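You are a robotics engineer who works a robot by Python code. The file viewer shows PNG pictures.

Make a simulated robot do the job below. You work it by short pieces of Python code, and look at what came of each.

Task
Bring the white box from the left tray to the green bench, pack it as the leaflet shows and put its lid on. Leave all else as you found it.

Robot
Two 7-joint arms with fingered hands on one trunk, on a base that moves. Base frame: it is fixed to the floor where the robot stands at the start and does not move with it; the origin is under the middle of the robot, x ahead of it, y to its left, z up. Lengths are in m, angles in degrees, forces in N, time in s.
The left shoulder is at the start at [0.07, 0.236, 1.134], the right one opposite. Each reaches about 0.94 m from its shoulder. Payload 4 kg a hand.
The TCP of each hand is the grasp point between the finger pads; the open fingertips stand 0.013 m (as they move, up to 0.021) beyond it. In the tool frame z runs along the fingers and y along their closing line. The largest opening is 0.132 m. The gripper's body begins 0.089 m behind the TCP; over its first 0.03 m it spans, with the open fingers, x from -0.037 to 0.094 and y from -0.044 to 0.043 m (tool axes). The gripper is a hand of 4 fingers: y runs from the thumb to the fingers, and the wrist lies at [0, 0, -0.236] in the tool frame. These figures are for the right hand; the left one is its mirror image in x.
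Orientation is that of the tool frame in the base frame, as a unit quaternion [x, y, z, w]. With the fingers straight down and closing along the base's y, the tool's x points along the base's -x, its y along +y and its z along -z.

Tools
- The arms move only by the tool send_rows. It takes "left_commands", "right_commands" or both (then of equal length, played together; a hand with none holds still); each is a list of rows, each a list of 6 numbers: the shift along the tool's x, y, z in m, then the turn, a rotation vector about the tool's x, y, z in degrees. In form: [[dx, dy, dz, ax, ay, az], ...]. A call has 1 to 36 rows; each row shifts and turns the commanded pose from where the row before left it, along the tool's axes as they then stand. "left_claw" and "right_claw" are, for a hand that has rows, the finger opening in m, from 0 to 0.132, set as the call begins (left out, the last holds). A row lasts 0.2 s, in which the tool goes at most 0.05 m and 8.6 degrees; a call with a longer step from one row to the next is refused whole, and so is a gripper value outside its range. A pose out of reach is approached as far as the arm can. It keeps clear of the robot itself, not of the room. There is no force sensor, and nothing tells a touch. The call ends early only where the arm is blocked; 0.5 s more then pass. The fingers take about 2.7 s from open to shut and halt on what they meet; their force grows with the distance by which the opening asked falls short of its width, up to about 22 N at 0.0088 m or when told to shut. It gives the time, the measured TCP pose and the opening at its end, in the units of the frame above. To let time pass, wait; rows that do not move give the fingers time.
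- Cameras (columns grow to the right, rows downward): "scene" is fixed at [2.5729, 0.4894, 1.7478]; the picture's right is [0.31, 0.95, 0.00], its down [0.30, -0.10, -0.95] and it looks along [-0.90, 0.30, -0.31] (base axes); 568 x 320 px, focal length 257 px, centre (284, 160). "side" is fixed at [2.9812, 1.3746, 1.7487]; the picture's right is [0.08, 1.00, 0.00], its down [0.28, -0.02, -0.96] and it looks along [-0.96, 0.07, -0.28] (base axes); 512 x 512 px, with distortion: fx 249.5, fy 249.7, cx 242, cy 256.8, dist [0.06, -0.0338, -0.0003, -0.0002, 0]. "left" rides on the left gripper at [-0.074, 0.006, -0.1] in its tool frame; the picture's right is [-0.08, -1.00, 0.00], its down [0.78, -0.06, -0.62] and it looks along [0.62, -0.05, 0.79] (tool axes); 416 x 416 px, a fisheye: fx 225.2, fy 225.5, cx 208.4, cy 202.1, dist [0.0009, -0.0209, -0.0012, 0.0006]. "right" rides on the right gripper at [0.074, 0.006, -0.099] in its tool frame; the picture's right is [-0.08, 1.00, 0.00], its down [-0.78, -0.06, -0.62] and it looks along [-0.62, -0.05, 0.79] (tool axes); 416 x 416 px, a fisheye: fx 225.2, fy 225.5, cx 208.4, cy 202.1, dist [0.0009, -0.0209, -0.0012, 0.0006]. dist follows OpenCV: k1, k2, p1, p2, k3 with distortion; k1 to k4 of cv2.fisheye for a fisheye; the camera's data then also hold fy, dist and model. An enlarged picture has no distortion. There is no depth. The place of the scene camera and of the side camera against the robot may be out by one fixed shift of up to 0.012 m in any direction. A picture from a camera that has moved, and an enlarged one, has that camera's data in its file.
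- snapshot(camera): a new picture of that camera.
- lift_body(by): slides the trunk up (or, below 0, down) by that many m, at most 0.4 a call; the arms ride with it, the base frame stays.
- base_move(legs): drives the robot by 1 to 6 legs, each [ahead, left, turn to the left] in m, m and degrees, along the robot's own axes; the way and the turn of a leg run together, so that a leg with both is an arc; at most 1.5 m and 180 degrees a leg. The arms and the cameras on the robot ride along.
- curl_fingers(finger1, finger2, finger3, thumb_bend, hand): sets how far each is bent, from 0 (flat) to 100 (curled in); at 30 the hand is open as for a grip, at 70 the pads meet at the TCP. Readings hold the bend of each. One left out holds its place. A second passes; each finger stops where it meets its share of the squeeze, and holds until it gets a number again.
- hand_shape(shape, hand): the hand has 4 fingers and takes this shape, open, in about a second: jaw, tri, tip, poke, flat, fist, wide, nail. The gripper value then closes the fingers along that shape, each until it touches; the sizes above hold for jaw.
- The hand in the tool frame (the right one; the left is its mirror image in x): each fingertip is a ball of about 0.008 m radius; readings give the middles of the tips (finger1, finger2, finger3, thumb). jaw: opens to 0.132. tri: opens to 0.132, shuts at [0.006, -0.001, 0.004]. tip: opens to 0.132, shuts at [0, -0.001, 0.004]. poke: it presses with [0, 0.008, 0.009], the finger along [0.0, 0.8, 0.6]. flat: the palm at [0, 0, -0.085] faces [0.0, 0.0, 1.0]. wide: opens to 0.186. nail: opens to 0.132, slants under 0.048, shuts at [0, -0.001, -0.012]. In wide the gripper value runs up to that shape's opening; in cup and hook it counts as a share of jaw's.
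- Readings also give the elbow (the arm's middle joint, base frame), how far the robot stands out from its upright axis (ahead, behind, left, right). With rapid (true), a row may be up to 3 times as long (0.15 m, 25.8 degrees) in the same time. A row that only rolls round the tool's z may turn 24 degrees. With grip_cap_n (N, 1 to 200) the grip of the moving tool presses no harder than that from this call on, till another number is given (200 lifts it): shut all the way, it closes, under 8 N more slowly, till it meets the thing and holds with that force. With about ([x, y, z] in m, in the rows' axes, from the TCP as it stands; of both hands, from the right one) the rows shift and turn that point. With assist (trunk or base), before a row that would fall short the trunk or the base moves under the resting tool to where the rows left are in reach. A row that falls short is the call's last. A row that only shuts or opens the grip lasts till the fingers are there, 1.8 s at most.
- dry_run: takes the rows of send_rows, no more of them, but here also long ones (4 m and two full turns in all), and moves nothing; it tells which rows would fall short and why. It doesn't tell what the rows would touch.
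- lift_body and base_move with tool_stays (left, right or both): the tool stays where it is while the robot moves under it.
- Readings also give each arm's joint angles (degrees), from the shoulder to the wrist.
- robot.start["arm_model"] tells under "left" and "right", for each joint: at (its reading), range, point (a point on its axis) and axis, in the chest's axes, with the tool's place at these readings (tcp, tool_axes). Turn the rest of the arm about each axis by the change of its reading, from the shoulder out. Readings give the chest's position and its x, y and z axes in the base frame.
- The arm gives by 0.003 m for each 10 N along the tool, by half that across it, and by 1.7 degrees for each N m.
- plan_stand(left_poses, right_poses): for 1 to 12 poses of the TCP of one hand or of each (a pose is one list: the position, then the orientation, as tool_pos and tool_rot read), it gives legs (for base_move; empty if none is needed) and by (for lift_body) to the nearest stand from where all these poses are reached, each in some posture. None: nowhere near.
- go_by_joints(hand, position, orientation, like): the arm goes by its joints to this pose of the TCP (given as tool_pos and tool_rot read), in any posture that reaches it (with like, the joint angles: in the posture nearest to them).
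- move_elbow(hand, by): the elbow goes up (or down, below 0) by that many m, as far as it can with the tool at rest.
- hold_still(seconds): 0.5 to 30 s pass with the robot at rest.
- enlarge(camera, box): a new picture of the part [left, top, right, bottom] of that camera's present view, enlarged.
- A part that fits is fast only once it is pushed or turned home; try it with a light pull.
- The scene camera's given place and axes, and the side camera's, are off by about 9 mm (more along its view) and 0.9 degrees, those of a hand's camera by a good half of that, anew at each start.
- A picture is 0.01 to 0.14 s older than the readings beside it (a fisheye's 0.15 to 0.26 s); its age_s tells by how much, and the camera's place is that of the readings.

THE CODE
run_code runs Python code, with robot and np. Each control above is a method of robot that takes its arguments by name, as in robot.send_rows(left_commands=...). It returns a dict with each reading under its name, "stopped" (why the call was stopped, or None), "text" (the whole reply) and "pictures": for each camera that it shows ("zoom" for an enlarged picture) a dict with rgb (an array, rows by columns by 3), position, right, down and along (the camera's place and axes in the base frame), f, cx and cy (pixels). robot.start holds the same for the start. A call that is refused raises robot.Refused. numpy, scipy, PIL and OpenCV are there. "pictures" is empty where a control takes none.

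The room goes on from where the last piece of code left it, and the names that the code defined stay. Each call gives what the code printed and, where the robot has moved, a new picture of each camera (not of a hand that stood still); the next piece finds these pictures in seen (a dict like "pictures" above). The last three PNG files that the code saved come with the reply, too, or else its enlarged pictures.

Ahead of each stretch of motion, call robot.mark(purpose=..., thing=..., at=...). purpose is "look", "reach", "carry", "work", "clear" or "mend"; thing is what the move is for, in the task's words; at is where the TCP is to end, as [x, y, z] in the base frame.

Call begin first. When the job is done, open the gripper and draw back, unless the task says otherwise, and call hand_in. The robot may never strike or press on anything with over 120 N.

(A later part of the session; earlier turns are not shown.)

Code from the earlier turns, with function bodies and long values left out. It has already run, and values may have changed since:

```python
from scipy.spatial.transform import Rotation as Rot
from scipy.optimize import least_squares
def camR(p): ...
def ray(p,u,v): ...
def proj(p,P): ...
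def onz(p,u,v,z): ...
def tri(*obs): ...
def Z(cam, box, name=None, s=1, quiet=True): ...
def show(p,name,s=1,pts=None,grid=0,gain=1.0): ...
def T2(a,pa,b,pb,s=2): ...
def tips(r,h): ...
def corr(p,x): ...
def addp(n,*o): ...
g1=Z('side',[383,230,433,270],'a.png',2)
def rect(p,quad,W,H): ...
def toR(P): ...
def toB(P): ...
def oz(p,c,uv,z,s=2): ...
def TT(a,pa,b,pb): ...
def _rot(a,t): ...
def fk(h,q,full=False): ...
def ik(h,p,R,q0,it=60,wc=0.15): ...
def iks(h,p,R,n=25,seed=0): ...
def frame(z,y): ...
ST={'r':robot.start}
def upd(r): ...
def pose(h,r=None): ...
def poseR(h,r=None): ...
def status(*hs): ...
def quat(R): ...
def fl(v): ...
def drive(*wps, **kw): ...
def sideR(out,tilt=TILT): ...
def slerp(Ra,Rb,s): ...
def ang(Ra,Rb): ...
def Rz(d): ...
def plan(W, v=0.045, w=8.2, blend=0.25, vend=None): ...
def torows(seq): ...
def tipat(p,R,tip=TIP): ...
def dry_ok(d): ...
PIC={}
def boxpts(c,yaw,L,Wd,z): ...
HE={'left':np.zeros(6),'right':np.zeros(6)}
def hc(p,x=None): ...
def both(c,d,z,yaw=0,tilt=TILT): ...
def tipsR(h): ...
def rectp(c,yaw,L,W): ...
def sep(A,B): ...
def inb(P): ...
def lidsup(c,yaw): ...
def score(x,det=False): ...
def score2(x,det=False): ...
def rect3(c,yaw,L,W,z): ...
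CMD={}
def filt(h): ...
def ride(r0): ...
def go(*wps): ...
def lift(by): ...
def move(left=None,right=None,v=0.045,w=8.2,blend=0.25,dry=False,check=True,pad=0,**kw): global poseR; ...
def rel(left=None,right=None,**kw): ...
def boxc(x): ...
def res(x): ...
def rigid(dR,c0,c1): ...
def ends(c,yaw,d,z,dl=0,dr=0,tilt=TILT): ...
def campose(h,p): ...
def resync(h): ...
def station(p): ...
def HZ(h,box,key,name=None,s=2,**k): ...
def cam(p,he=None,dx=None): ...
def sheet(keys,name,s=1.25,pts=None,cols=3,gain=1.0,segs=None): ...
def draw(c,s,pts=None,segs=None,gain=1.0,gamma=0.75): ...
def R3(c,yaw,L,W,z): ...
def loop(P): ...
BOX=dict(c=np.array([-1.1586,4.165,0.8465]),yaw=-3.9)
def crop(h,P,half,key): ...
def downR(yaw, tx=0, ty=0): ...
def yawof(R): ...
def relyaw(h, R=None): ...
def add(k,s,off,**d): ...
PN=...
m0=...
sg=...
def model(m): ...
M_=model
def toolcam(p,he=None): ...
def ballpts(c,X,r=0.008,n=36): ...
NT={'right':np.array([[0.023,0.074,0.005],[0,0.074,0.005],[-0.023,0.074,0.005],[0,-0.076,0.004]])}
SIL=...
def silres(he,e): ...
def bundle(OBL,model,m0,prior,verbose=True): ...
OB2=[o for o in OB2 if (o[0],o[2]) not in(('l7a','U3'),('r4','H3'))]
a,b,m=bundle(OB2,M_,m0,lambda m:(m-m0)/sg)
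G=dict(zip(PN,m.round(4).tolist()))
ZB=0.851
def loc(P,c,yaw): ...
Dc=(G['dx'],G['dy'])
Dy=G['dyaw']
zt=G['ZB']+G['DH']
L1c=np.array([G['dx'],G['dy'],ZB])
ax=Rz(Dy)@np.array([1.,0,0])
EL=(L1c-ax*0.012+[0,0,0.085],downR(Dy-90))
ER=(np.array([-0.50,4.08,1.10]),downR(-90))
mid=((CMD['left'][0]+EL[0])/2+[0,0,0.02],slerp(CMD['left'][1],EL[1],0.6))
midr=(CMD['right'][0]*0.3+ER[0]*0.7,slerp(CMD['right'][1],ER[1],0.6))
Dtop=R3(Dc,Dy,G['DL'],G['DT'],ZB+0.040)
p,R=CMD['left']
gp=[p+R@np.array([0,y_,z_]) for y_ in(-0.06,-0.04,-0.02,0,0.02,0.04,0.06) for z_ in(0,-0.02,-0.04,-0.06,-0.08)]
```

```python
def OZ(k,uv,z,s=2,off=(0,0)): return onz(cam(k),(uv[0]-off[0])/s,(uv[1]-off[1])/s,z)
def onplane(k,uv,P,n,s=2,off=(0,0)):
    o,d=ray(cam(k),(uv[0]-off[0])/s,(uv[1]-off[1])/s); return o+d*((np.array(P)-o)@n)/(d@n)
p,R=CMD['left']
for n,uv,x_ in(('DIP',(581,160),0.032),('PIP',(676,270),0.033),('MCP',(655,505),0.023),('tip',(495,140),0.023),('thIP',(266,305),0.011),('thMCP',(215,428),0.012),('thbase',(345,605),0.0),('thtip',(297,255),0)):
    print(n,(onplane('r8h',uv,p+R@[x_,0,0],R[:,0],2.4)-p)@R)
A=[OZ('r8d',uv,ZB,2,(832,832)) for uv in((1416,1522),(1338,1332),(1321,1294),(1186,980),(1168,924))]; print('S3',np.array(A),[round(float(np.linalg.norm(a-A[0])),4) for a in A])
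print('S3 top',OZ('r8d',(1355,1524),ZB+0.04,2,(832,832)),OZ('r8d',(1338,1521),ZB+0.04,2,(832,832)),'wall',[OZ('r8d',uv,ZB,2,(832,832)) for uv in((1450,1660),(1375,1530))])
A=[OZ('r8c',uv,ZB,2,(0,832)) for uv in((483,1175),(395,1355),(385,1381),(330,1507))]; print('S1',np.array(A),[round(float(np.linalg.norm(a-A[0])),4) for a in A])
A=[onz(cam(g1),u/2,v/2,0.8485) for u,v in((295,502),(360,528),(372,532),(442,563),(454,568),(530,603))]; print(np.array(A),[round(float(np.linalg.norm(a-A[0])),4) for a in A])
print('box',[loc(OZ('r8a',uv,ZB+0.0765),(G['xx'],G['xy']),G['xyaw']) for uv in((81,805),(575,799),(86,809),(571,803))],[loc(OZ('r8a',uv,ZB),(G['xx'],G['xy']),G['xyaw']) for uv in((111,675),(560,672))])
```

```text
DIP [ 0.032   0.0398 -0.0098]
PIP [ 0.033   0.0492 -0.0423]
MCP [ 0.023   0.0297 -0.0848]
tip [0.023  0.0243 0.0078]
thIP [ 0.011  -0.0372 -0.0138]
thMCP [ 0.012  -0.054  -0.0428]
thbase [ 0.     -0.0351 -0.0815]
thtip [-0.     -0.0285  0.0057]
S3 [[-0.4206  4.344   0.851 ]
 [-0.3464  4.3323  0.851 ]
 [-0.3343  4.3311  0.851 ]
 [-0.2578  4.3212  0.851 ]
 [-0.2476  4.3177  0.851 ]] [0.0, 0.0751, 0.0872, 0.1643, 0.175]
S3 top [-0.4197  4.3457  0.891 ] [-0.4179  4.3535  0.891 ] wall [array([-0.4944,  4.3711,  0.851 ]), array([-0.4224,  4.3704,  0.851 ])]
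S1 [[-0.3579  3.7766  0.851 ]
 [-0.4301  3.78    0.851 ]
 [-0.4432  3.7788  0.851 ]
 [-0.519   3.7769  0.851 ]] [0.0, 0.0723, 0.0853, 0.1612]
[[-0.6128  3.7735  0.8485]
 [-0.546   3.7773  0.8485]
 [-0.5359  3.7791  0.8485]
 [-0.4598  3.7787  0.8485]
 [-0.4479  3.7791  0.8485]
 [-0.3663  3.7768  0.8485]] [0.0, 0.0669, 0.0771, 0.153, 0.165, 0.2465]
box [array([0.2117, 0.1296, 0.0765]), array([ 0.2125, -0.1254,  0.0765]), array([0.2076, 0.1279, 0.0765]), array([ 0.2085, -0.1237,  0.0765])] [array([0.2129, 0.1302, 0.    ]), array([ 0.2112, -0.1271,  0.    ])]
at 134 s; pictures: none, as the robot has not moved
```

```python
add('r8a',2,0,X2=(81,805),X1=(575,799),Y2=(111,675),Y1=(560,672),G2=(272,435),G1=(409,464),G3=(187,700),H2=(283,345),H1=(405,366),D2=(551,123),D1=(581,114),E2=(538,73),E1=(565,64),D3=(751,752),D0=(769,747))
add('l8a',2,0,D1=(315,703),D2=(349,702))
def grip(h,w,rows=1,**kw):
    r=upd(robot.send_rows(**{h+'_commands':[[0.]*6]*rows,h+'_claw':w},**kw)); filt(h); print(h,'w',r[h+'_grip_width'],r[h+'_bend'],r[h+'_fingertips']); return r
gp=L1c-ax*0.0135+[0,0,0.023]
robot.mark(purpose='reach',thing='long divider',at=fl(toB(gp)))
move(left=[(gp,downR(Dy-90))],v=0.025)
grip('left',0.0)
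robot.mark(purpose='carry',thing='long divider',at=fl(toB([-1.168,4.211,0.877])))
def BX(x,y,z=0): return np.array([BOX['c'][0],BOX['c'][1],ZB+z])+Rz(BOX['yaw'])@np.array([x,y,0])
BOX=dict(c=np.array([-1.1565,4.1672]),yaw=-3.9)
up=gp+[0,0,0.09]; hov=BX(-0.0135,0.0437,0.023+0.076+0.014)
S=move(left=[(up,downR(Dy-90)),(hov+[0,0,0.002],downR(BOX['yaw']-90))],right=[CMD['right'],(np.array([-0.85,4.16,1.05]),downR(-94))],v=[0.025,0.04],blend=0.3,dry=True)
```

```text
left 4 rows, off [-1.5  0.8 -1.7] mm 0.41 deg w 0.0374
left w 0.0087 [70.0, 69.0, 70.0, 65.0] [[-0.0231, 0.0077, 0.005], [0.0005, 0.0102, 0.005], [0.023, 0.0084, 0.0058], [0.0, -0.0184, 0.0037]]
16 rows; every row is in reach
at 137 s; pictures: scene, left, side
```

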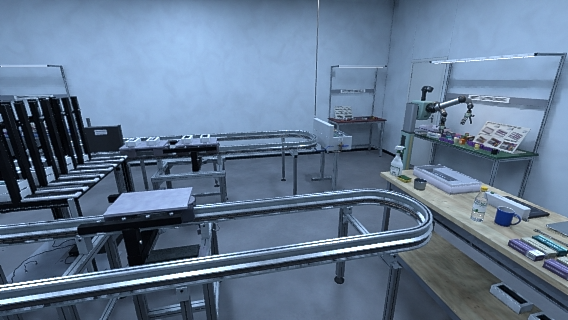

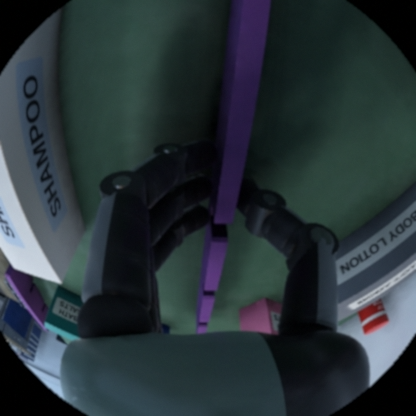

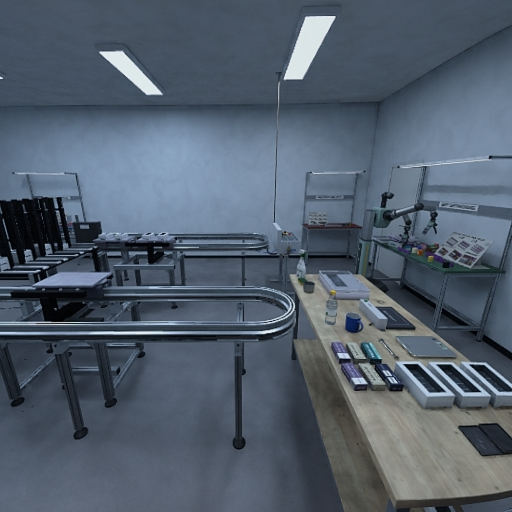

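```python
HZ('left',[150,180,290,335],'l9a'); HZ('right',[215,135,305,300],'r9a')
Dbot=R3(Dc,Dy,G['DL'],G['DT'],ZB)
sheet(['l9a','r9a'],'a.png',2,cols=2,segs=loop(Dtop)+loop(Dbot),gain=1.3)
```

```text
at 137 s; pictures: a.png
```

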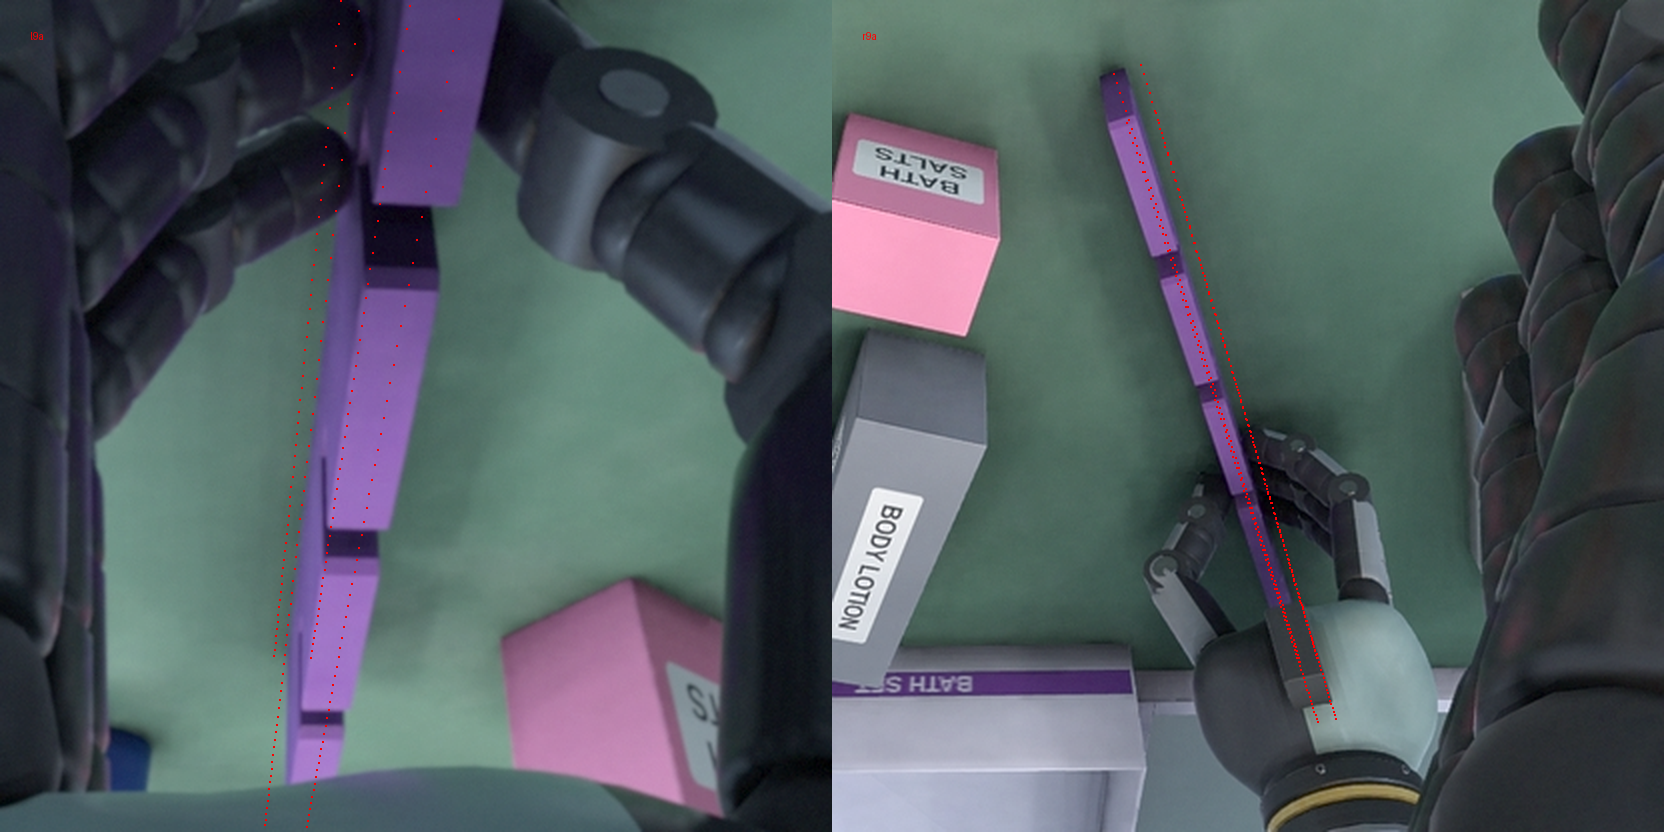

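```python
hov=BX(-0.0135,0.0437-0.005,0.023+0.076+0.012)
move(left=[(up,downR(Dy-90)),(hov,downR(BOX['yaw']-90))],right=[CMD['right'],(np.array([-0.85,4.17,1.05]),downR(-94))],v=[0.025,0.04],blend=0.3); status(); print(ST['r']['left_fingertips'])
```

```text
left 16 rows, off [-1.7  0.9 -2.7] mm 0.17 deg w 0.0087
right 16 rows, off [-1.4 -0.  -0.1] mm 0.65 deg w 0.1322
t 141.5 base(room) [-0.9091  3.5886] 83.35 chest z 1.3048
left [-1.169   4.2077  0.9593] y [-0.0669 -0.9978  0.0018] z [ 0.002 -0.002 -1.   ] w 0.0087 bend [70.0, 71.0, 71.0, 66.0] 
    q [107.5, 41.3, -125.1, 86.1, -67.4, 14.5, -43.8] elb [-1.317   3.9752  1.3731]
right [-0.8514  4.17    1.0499] y [-0.0649 -0.9979 -0.0029] z [ 0.01    0.0022 -0.9999] w 0.1322 bend [30.0, 30.0, 30.0, 30.0] 
    q [112.1, 1.6, -116.1, 75.1, -71.3, 27.4, -19.7] elb [-0.6531  3.9614  1.4241]
[[-0.0231, 0.0077, 0.005], [-0.0005, 0.0076, 0.0041], [0.0231, 0.0071, 0.0041], [-0.0003, -0.0141, 0.0027]]
at 142 s; pictures: scene, right, left, side
```

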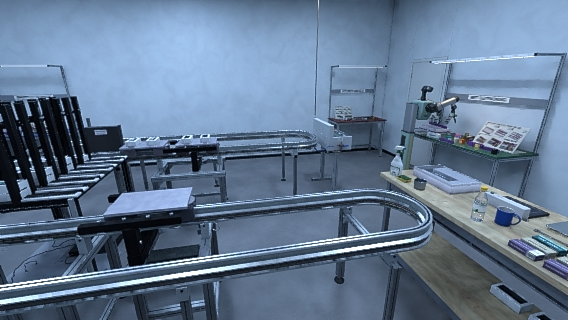

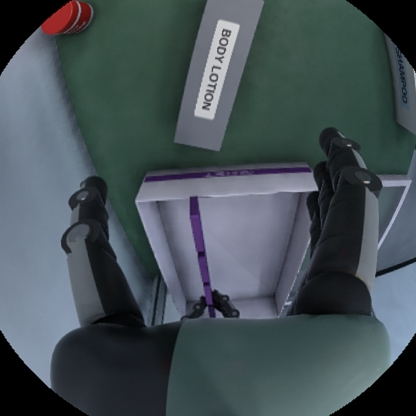

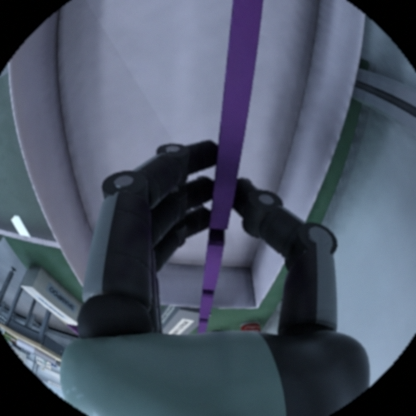

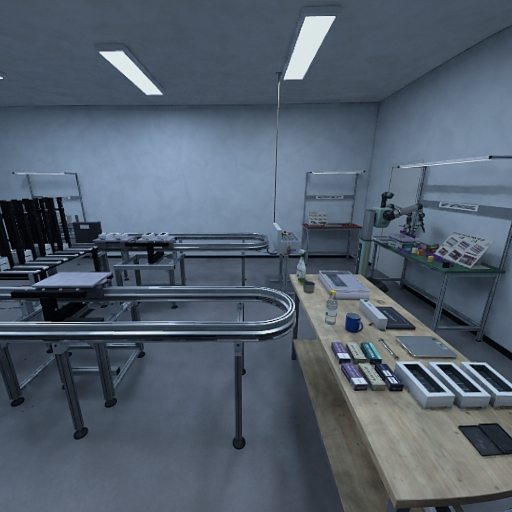

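```python
HZ('left',[150,180,290,335],'l10a'); HZ('left',[170,0,310,150],'l10b'); HZ('right',[130,150,230,260],'r10a'); HZ('right',[160,230,270,330],'r10b'); HZ('right',[125,130,325,330],'r10c')
def divsegs(c,R,L=0.4103,T=0.0103,H=0.04):
    P=np.array([[a*L/2,b*T/2,z] for z in(0,H) for a,b in((-1,-1),(1,-1),(1,1),(-1,1))])@R.T+c
    return loop(P[:4])+loop(P[4:])+[(P[i],P[i+4]) for i in range(4)],P
def boxsegs():
    return loop(R3(BOX['c'],BOX['yaw'],0.4186,0.2564,ZB+0.0765))+loop(R3(BOX['c'],BOX['yaw'],0.4186,0.2564,ZB))
p,R=CMD['left']; sg_,_=divsegs(p+R@[0.0135,-0.004,0.023],Rz(BOX['yaw']))
sheet(['l10a','l10b'],'a.png',2,cols=2,segs=sg_+boxsegs(),gain=1.2); sheet(['r10a','r10b'],'b.png',2,cols=2,segs=sg_+boxsegs(),gain=1.2); sheet(['r10c'],'c.png',2.5,cols=2,gain=1.1)
```

```text
at 142 s; pictures: a.png, b.png, c.png
```

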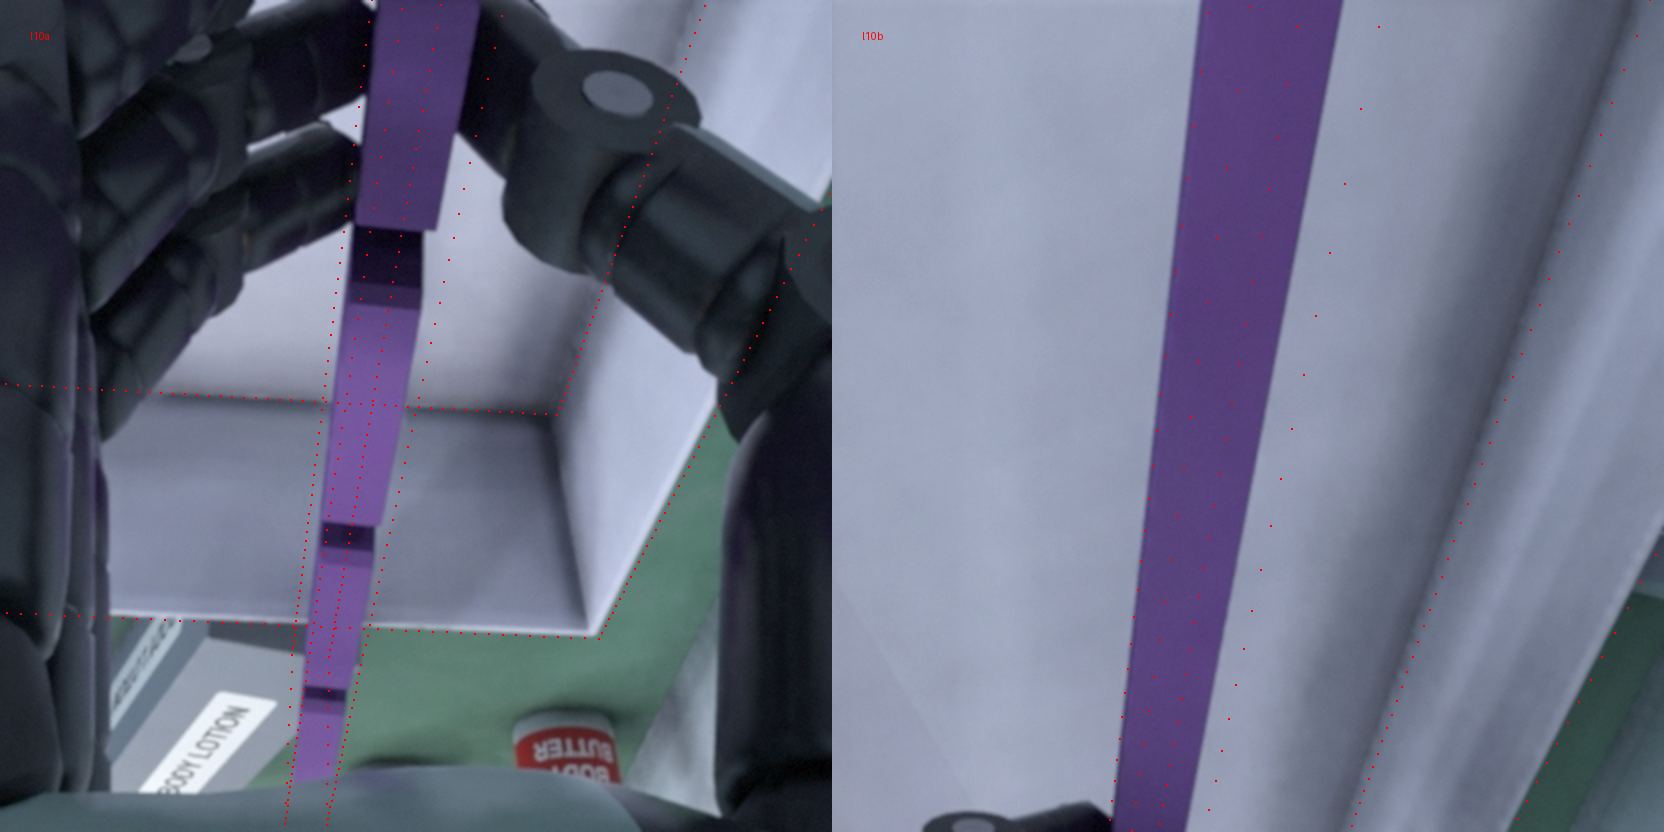

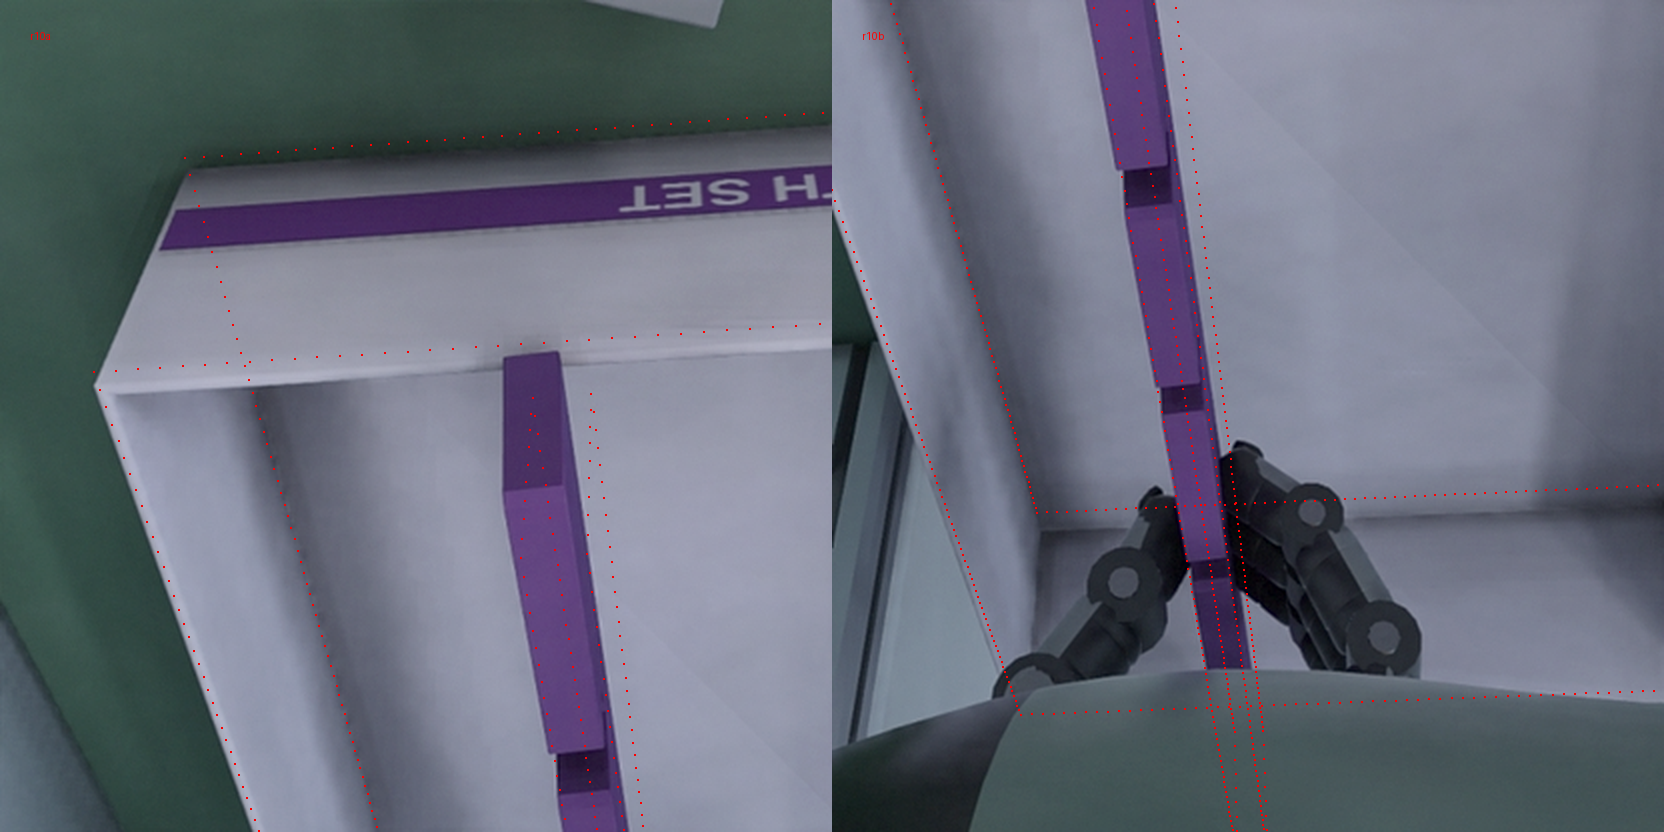

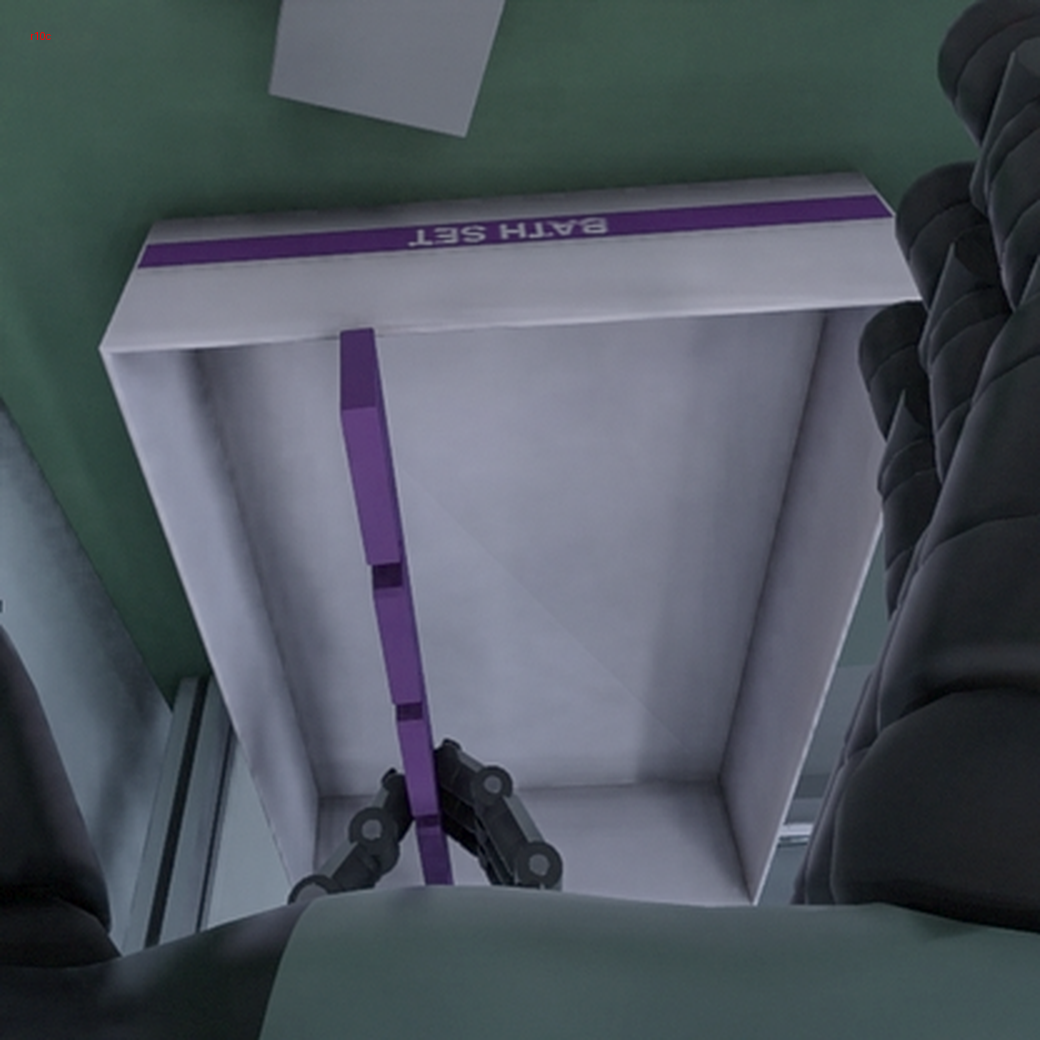

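```python
add('r10a',2,0,X2=(94,385),Y2=(189,170),I2=(112,394)); add('r10c',2.5,0,Y1=(860,171),F3=(319,797),F0=(722,778),G3=(269,94),G0=(466,137)); add('l10a',2,0,X2=(600,636),F2=(553,418))
add('r7a',2,0,F3=(476,407),F0=(580,641)); add('l7a',2,832,F1=(1046,152))
PN+=['wt','ft']; m0=np.r_[m0,0.0025,0.0025]; sg=np.r_[sg,0.001,0.001]
sg[PN.index('ZB')]=0.002; m0[PN.index('ZB')]=0.8505
def model2(m):
    M=M_(m); g=dict(zip(PN,m))
    for n,z in(('F',g['ft']),('I',g['XH'])):
        for i,p in enumerate(R3((g['xx'],g['xy']),g['xyaw'],g['XL']-2*g['wt'],g['XW']-2*g['wt'],g['ZB']+z)): M[n+str(i)]=p
    return M
a,b,m=bundle(OB2,model2,m0,lambda m:(m-m0)/sg); HE['left'],HE['right']=a,b
G=dict(zip(PN,m.round(4).tolist())); print(G)
MM=model2(m)
def fitpose(obs,x0,fixed=[],prior=None,sp=0.0008,sr=0.1,px=1.0):
    # obs: (picture, pixel at scale 1, local point); fixed: (picture, pixel, room point)
    keys=sorted({o[0] for o in obs+fixed}); sk=sorted({station(PIC[k]) for k in keys})
    def res(x):
        R=Rot.from_euler('ZYX',x[3:6],degrees=True).as_matrix(); D=x[6:].reshape(-1,6); cc={k:cam(k,None,D[sk.index(station(PIC[k]))]) for k in keys}
        r=[(proj(cc[k],R@np.array(P)+x[:3])[0]-uv)/px for k,uv,P in obs]+[(proj(cc[k],P)[0]-uv)/px for k,uv,P in fixed]
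        return np.r_[np.concatenate(r),(D/([sp]*3+[sr]*3)).ravel(),(x[:6]-x0)/(prior if prior is not None else [0.02,0.02,0.02,10,10,10])]
    s=least_squares(res,np.r_[x0,np.zeros(6*len(sk))],loss='soft_l1',f_scale=2.0,x_scale='jac'); sd=np.sqrt(np.diag(np.linalg.pinv(s.jac.T@s.jac)))
    print('pose',s.x[:6],'sd',sd[:6],'\n res',s.fun[:2*len(obs+fixed)].round(1)); return s.x[:6]
def O(k,s,off,*l): return [(k,((u-off)/s,v/s),P) for (u,v),P in l]
t=0.0051
obs=O('r10a',2,0,((504,358),(0.2051,t,0)),((559,351),(0.2051,-t,0)),((503,491),(0.2051,t,0.04)),((563,485),(0.2051,-t,0.04)),((548,753),(0.1455,t,0.039)),((604,748),(0.1455,-t,0.039)))
obs+=O('r10b',2,832,((1156,387),(0.076,t,0.039)),((1200,383),(0.076,-t,0.039)),((1188,562),(0.0045,t,0.039)),((1227,558),(0.0045,-t,0.039)))
obs+=O('l10a',2,0,((356,224),(-0.009,-t,0.0395)),((436,230),(-0.009,t,0.0395)),((346,303),(0.0055,-t,0.04)),((419,309),(0.0055,t,0.04)),((322,521),(0.0622,-t,0.04)),((381,526),(0.0622,t,0.04)),((303,687),(0.1317,-t,0.04)),((351,690),(0.1317,t,0.04)))
fx=[(k,uv,MM[n]) for k,uv,n in OB2 if k in('r10a','r10c','l10a')]
BOX=dict(c=np.array([G['xx'],G['xy']]),yaw=G['xyaw'])
xd=fitpose(obs,np.r_[BX(0,0.0437,0.088),BOX['yaw'],0,0],fx); print('in box',loc(xd[:3],BOX['c'],BOX['yaw']),xd[3]-BOX['yaw'])
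```

```text
HE [-0.0034  0.0057 -0.0062 -0.1016  0.1288 -0.6341] [-0.0022 -0.0016 -0.0076 -0.3093 -0.213  -0.0435] [-0.0001 -0.0001  0.0008 -0.0001]
sd [0.0004 0.0004 0.0007 0.0805 0.0954 0.0888 0.0003 0.0004 0.0007 0.0691 0.075  0.0733]
[(('r7a', 'Y2'), [1.7, 2.3]), (('l7b', 'G0'), [0.4, -2.3]), (('r8a', 'H2'), [0.5, -2.2])]
sil [-0.8 -0.2 -0.6  0.4 -0.5  0.8  0.3 -0.1  0.  -0.4 -0.5  0.3  0.5 -0.2  0.  -0.3 -0.7 -0.9 -1.   0.6  1.   1.2  0.2  1.1 -0.1 -0.6 -0.2  0.2  0.1  0.1]
{'tx': 0.8314, 'ty': 0.2367, 'tz': 1.0599, 'tyaw': -0.1729, 'bx': -1.1597, 'by': 4.1659, 'byaw': -3.6309, 'LL': 0.4298, 'LW': 0.2656, 'ZB': 0.8521, 'H': 0.0779, 'lx': -1.2103, 'ly': 3.9068, 'lyaw': -3.869, 'lh': 0.0204, 'xx': -1.1584, 'xy': 4.1669, 'xyaw': -3.8758, 'XL': 0.4199, 'XW': 0.2566, 'XH': 0.0761, 'dx': -0.7847, 'dy': 3.9747, 'dyaw': 16.4133, 'DL': 0.4106, 'DT': 0.0102, 'DH': 0.0396, 'sx': -0.7884, 'sy': 3.8349, 'syaw': 14.5308, 'gx': -0.8, 'gy': 4.1542, 'gyaw': -21.3641, 'CL': 0.1864, 'CW': 0.0553, 'CH': 0.0584, 'wt': 0.0024, 'ft': 0.0033}
pose [-1.1486  4.2116  0.9395 -2.8693  2.7762  3.2764] sd [0.0005 0.0005 0.0005 0.1069 0.2058 0.4581] 
 res [-0.5 -1.3  0.7 -1.  -1.4  2.7  1.1  2.1  0.   0.3  0.5 -0.3 -0.2  0.1  0.8 -0.4 -0.3 -0.6  0.7 -0.8 -1.6 -0.1  0.9  0.9 -0.9  0.2  2.2  1.  -0.6 -0.4  0.8
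  0.   0.1 -1.8  0.5 -1.   0.2 -0.8 -1.4  0.3 -0.3 -0.4  0.6 -0.  -0.1 -0.4 -1.2  0.3  0.3  0.7 -0.2  0.3 -0.9  0.9 -0.2 -0.6]
in box [0.0067 0.0453 0.0885] 1.0064704974296896
at 142 s; pictures: none, as the robot has not moved
```

```python
def boxobs(keys,XL=0.4195,XW=0.2565,XH=0.0762,wt=0.0025,ft=0.003):
    M={}
    for n,(L,W,z) in dict(X=(XL,XW,XH),Y=(XL,XW,0),F=(XL-2*wt,XW-2*wt,ft),I=(XL-2*wt,XW-2*wt,XH)).items():
        for i,p in enumerate(R3((0,0),0,L,W,z)): M[n+str(i)]=p
    return [(k,uv,M[n]) for k,uv,n in OB2 if k in keys and n in M]
pr=[0.02,0.02,0.001,3,0.05,0.05]
x1=fitpose(boxobs(['r7a','r7b','l7a','l7b','r8a','r6_3','l6_2']),np.r_[BOX['c'],0.8515,-3.9,0,0],[(k,uv,MM[n]) for k,uv,n in OB2 if k in('r8a','r7b','l7a','l7b') and n[0] in 'GD'],pr)
x2=fitpose(boxobs(['r10a','r10c','l10a']),np.r_[BOX['c'],0.8515,-3.9,0,0],[(k,uv,MM[n]) for k,uv,n in OB2 if k in('r10c',) and n[0]=='G'],pr)
hd3=Z('side',[376,215,422,261]); hs3=Z('scene',[408,112,462,146]); draw(cam(hd3),2).save('a.png'); draw(cam(hs3),2).save('b.png')
HZ('right',[180,180,220,220],'r10d'); sheet(['r10d'],'c.png',2)
```

```text
pose [-1.1579  4.1668  0.8519 -3.9408 -0.011  -0.0004] sd [0.0005 0.0005 0.0004 0.1091 0.0476 0.0481] 
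 res [-0.1  0.1 -0.6 -1.6 -0.3 -0.  -1.9 -0.5  0.5 -0.4  1.8  1.9  1.4 -0.3 -0.  -0.  -0.4 -0.1  0.   0.3 -0.1 -0.2 -0.1  0.   0.5  0.4  0.4  0.9 -0.9  0.2 -1.1
  0.   1.2  0.5  0.3 -0.4  0.3 -0.2 -0.4  0.2  0.6 -0.3 -0.3  0.6 -0.6 -0.2  0.4 -2.4 -0.1 -0.1 -0.6  1.  -0.2 -0.3 -0.3 -0.2  0.8 -0.5  0.   0.3  0.1 -0.2
  0.1 -0.1  0.3  0.6]
pose [-1.1587  4.1666  0.8519 -3.7854  0.0211 -0.0112] sd [0.0006 0.0008 0.0006 0.1715 0.0497 0.0494] 
 res [ 0.5 -0.2 -1.2  0.3  0.3  0.3  0.6 -0.3  0.3 -1.4 -1.1 -0.7 -0.3  0.8  0.3 -0.8  0.3  0.2 -0.1 -0. ]
at 142 s; pictures: a.png, b.png, c.png
```

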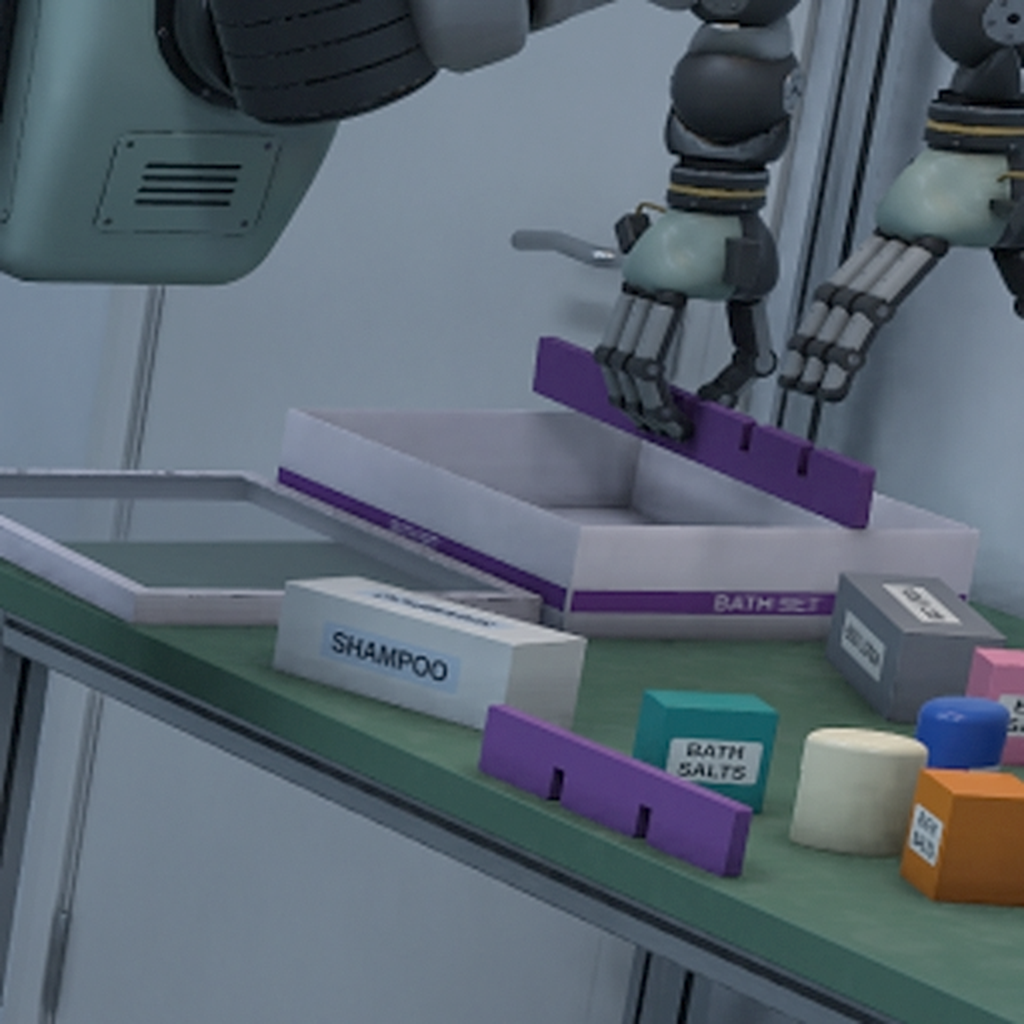

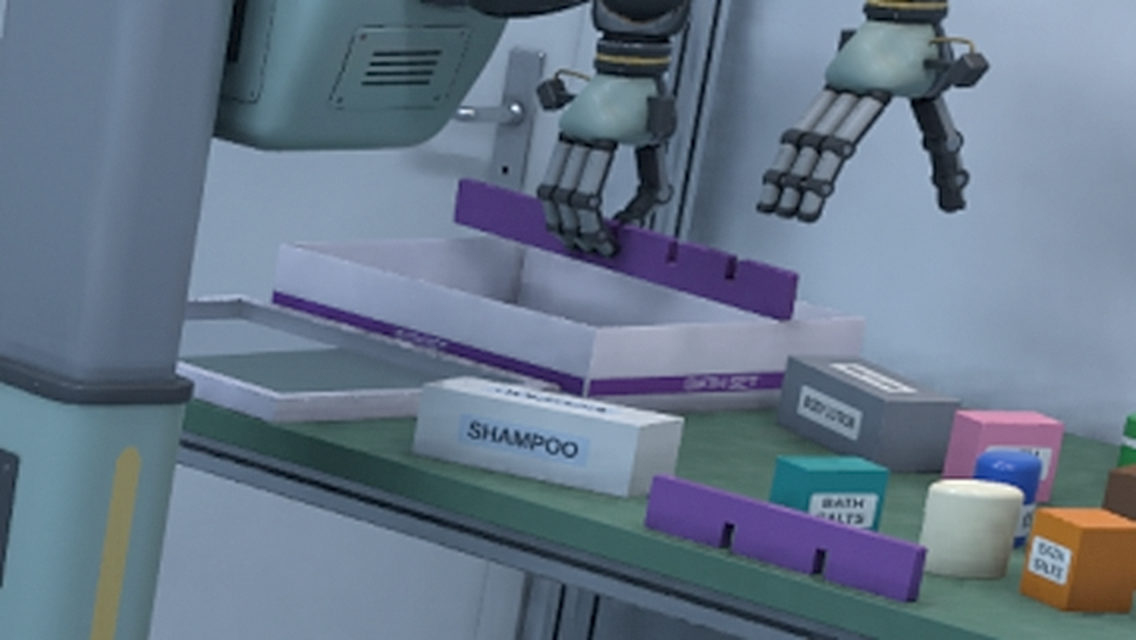

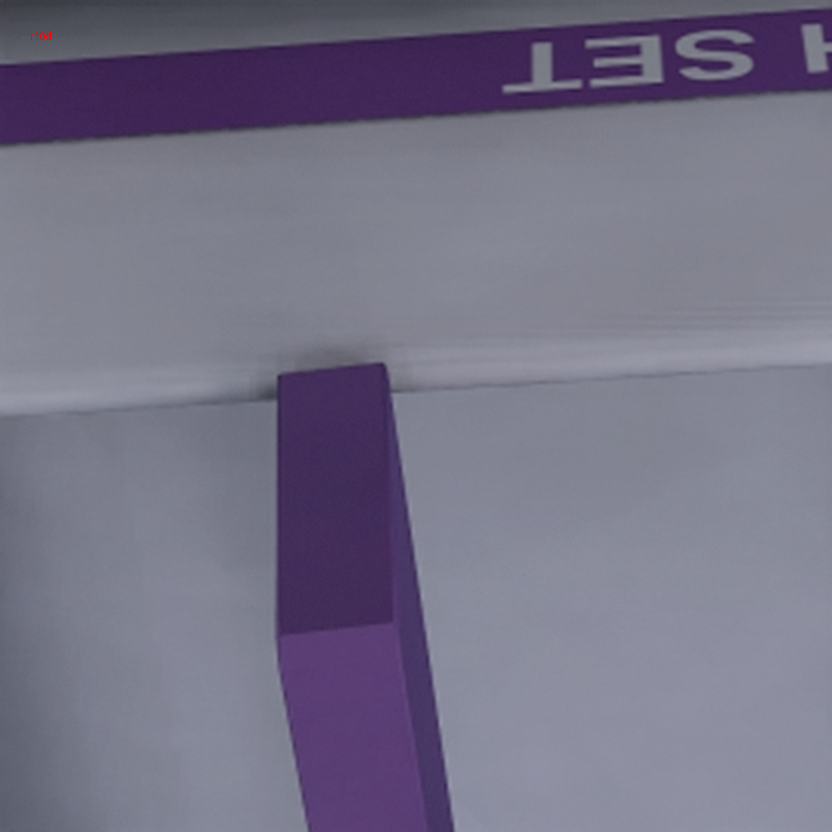

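```python
ZB=0.8515
BOX=dict(c=np.array([-1.1584,4.1668]),yaw=-3.87)
def Rof(x): return Rot.from_euler('ZYX',x[3:6],degrees=True).as_matrix()
def handfor(h,xcur,p_des,R_des):
    p,R=CMD[h]; D=R_des@Rof(xcur).T; return (np.array(p_des)+D@(p-xcur[:3]),D@R)
T=handfor('left',xd,BX(0,0.0437,0.086),Rz(BOX['yaw']))
move(left=[T],v=0.004,w=1.5); print(ST['r']['left_fingertips'])
HZ('left',[150,180,290,335],'l11a'); HZ('right',[130,150,230,260],'r11a'); HZ('right',[160,230,270,330],'r11b')
sg_,_=divsegs(BX(0,0.0437,0.086),Rz(BOX['yaw']))
sheet(['l11a'],'a.png',2,cols=2,segs=sg_,gain=1.2); sheet(['r11a','r11b'],'b.png',2,cols=2,segs=sg_,gain=1.2)
hs3=Z('scene',[408,112,462,146]); draw(cam(hs3),2,segs=sg_).save('c.png')
```

```text
left 4 rows, off [ 0.   1.6 -0.8] mm 0.29 deg w 0.0077
[[-0.0236, 0.0073, 0.0047], [-0.0005, 0.0076, 0.0041], [0.0238, 0.0085, 0.0056], [-0.0003, -0.0141, 0.0027]]
at 143 s; pictures: scene, left, side, a.png, b.png, c.png
```

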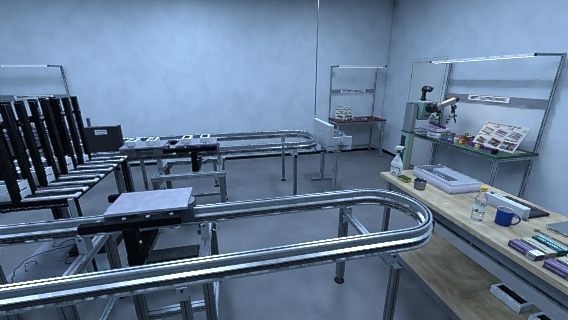

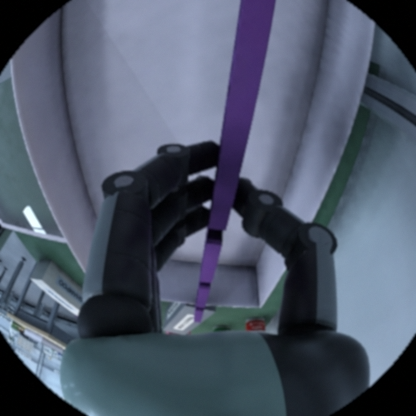

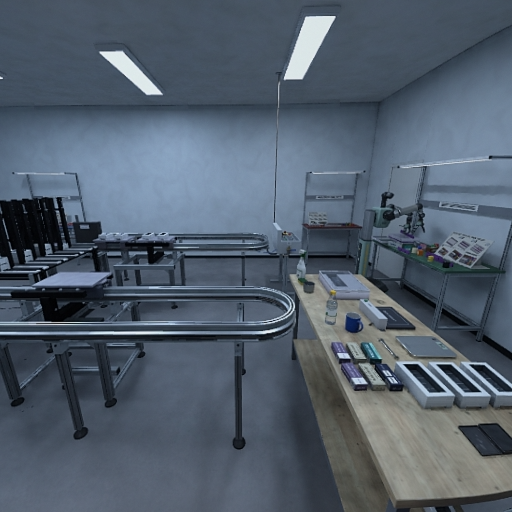

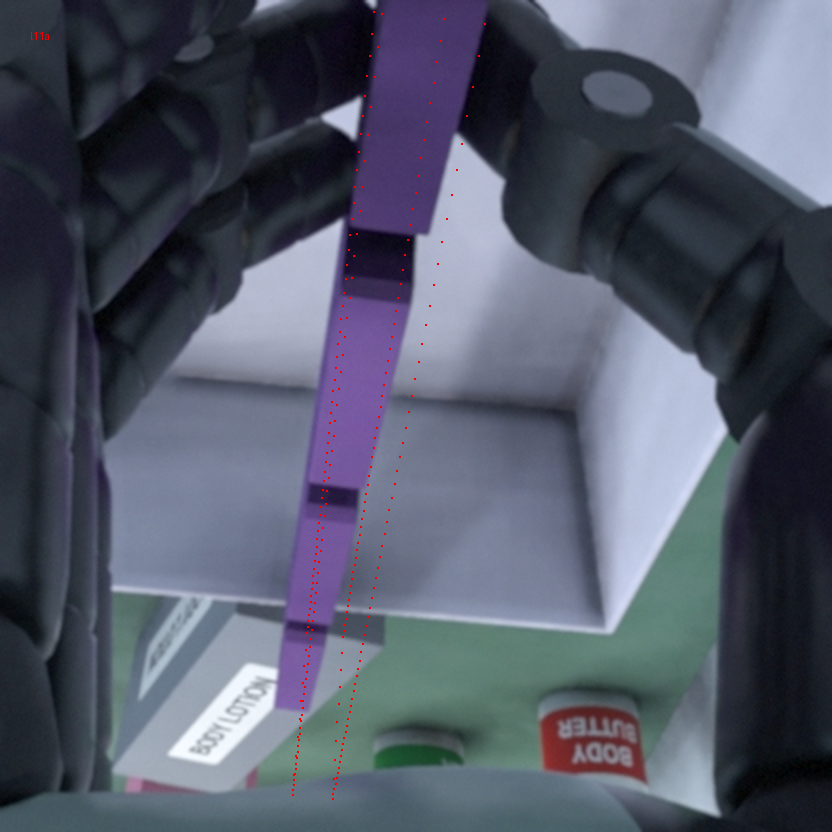

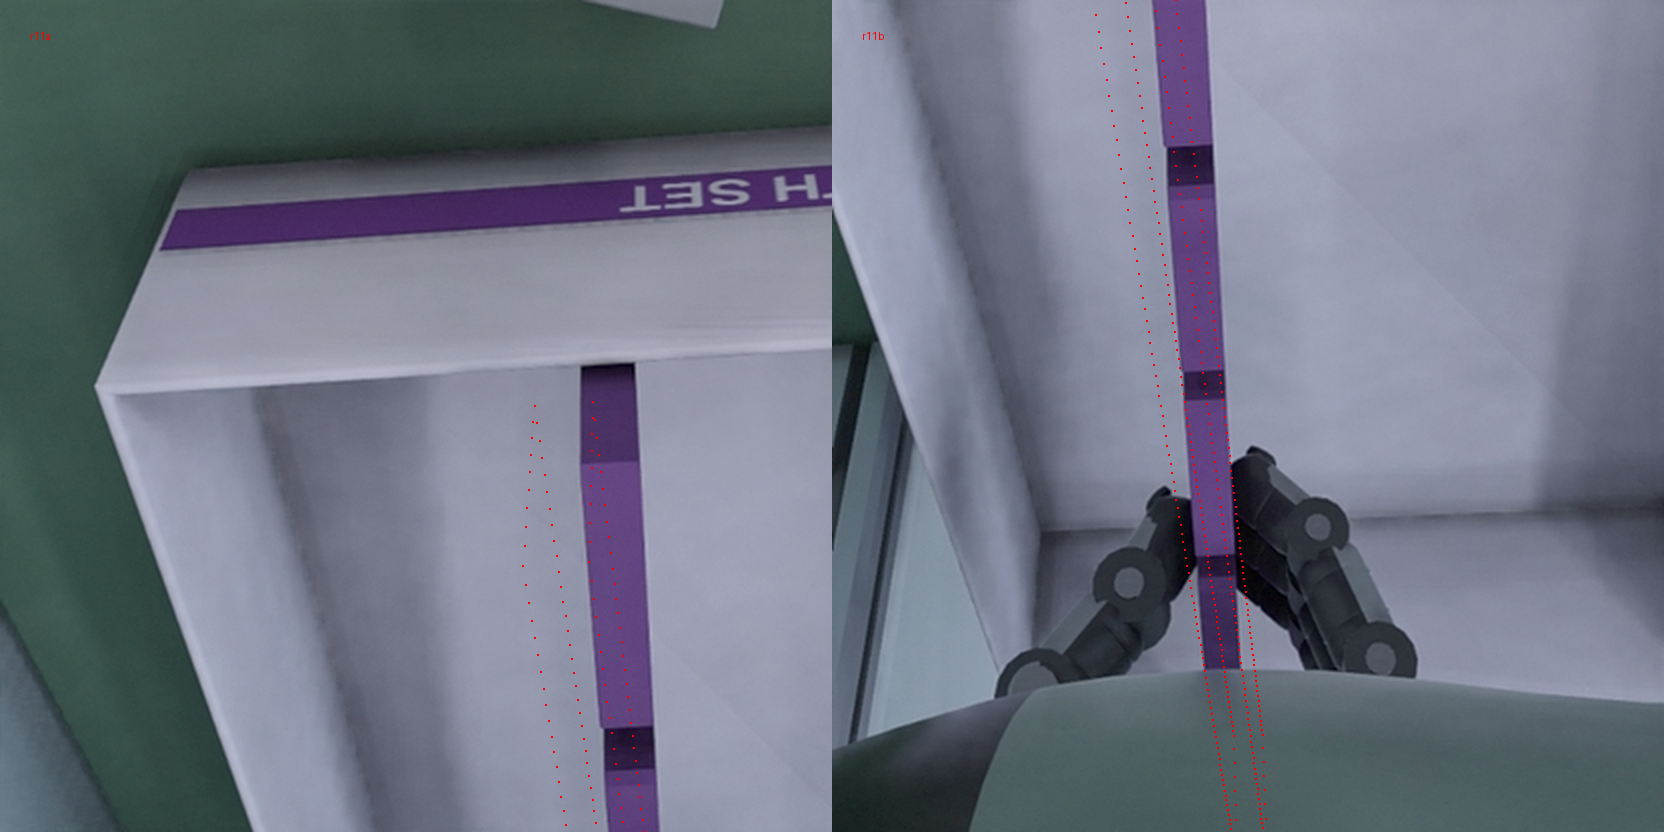

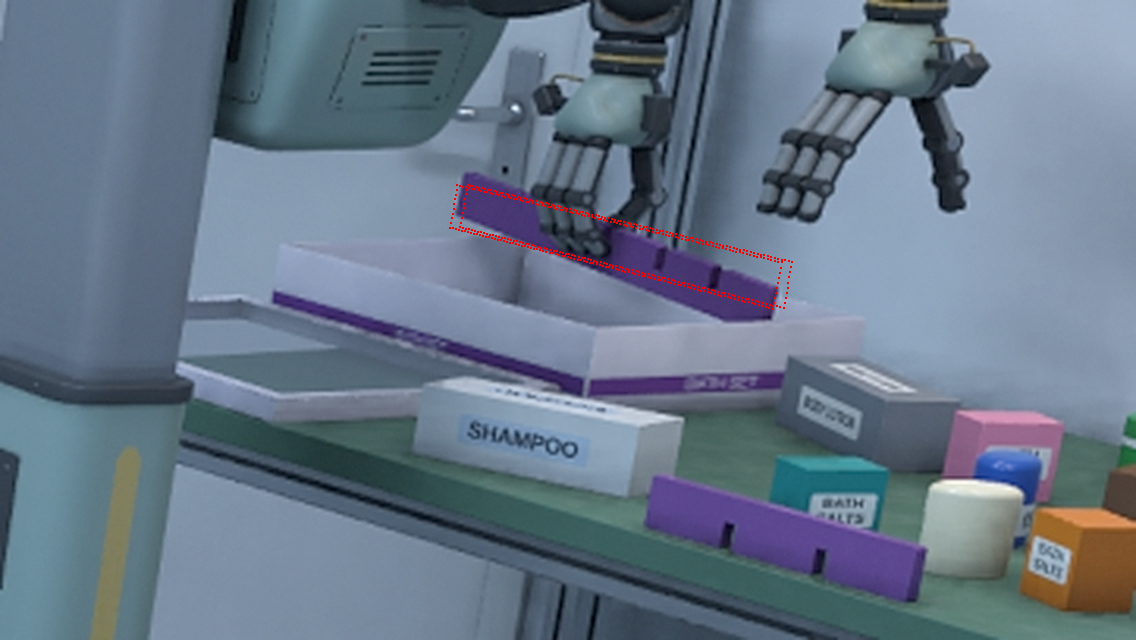

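```python
obs=O('r11a',2,0,((581,464),(0.2051,t,0.04)),((639,461),(0.2051,-t,0.04)),((600,728),(0.1455,t,0.039)),((654,725),(0.1455,-t,0.039)))
obs+=O('r11b',2,832,((1180,372),(0.076,t,0.039)),((1224,370),(0.076,-t,0.039)),((1194,556),(0.0045,t,0.039)),((1234,555),(0.0045,-t,0.039)))
obs+=O('l11a',2,0,((349,228),(-0.009,-t,0.0395)),((429,235),(-0.009,t,0.0395)),((338,294),(0.0055,-t,0.04)),((410,302),(0.0055,t,0.04)),((309,483),(0.0622,-t,0.04)),((364,489),(0.0622,t,0.04)),((287,621),(0.1317,-t,0.04)),((332,625),(0.1317,t,0.04)),((275,708),(0.2051,-t,0.04)),((309,710),(0.2051,t,0.04)))
add('r11a',2,0,X2=(95,385),Y2=(189,170)); add('l11a',2,0,X2=(611,633),F2=(575,412))
fx=[(k,uv,MM[n]) for k,uv,n in OB2 if k in('r11a','r10c','l11a')]
xd=fitpose(obs,np.r_[BX(0,0.0437,0.088),BOX['yaw'],0,0],fx); print('in box',loc(xd[:3],BOX['c'],BOX['yaw']),xd[3]-BOX['yaw'])
_,P=divsegs(xd[:3],Rof(xd)); print(np.array([loc(p,BOX['c'],BOX['yaw']) for p in P]))
p,R=CMD['left']; print('tips in divider',(p+NT['left'][:3]*[1,0.1,1]@R.T-xd[:3])@Rof(xd))
```

```text
pose [-1.155   4.209   0.9348 -5.69    4.8729 -0.606 ] sd [0.0006 0.001  0.0006 0.102  0.2056 1.2985] 
 res [-1.7  1.1  0.6  1.7 -0.7 -0.3  0.1  0.5 -0.  -0.7  0.7 -0.2  0.2 -1.2  0.5 -1.  -0.7 -0.1  0.2  0.9 -0.6  1.5  1.4  1.6 -0.7 -1.   1.2 -1.  -0.4 -2.  -0.
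 -1.8 -1.7 -0.  -0.   0.7  0.8 -0.5 -0.  -1.1 -1.3 -0.5  0.2  0.5 -0.1  0.2  0.5 -0.7 -0.5  0.   0.2  0.1  1.6 -0.1]
in box [0.0005 0.0424 0.0833] -1.820007896940207
[[-0.204   0.0437  0.1008]
 [ 0.2047  0.0307  0.066 ]
 [ 0.205   0.041   0.0659]
 [-0.2036  0.054   0.1007]
 [-0.2005  0.044   0.1407]
 [ 0.2081  0.031   0.1058]
 [ 0.2084  0.0413  0.1057]
 [-0.2002  0.0543  0.1406]]
tips in divider [[-0.0439 -0.0107  0.0138]
 [-0.0211 -0.0103  0.0168]
 [ 0.0017 -0.0099  0.0199]]
at 143 s; pictures: none, as the robot has not moved
```

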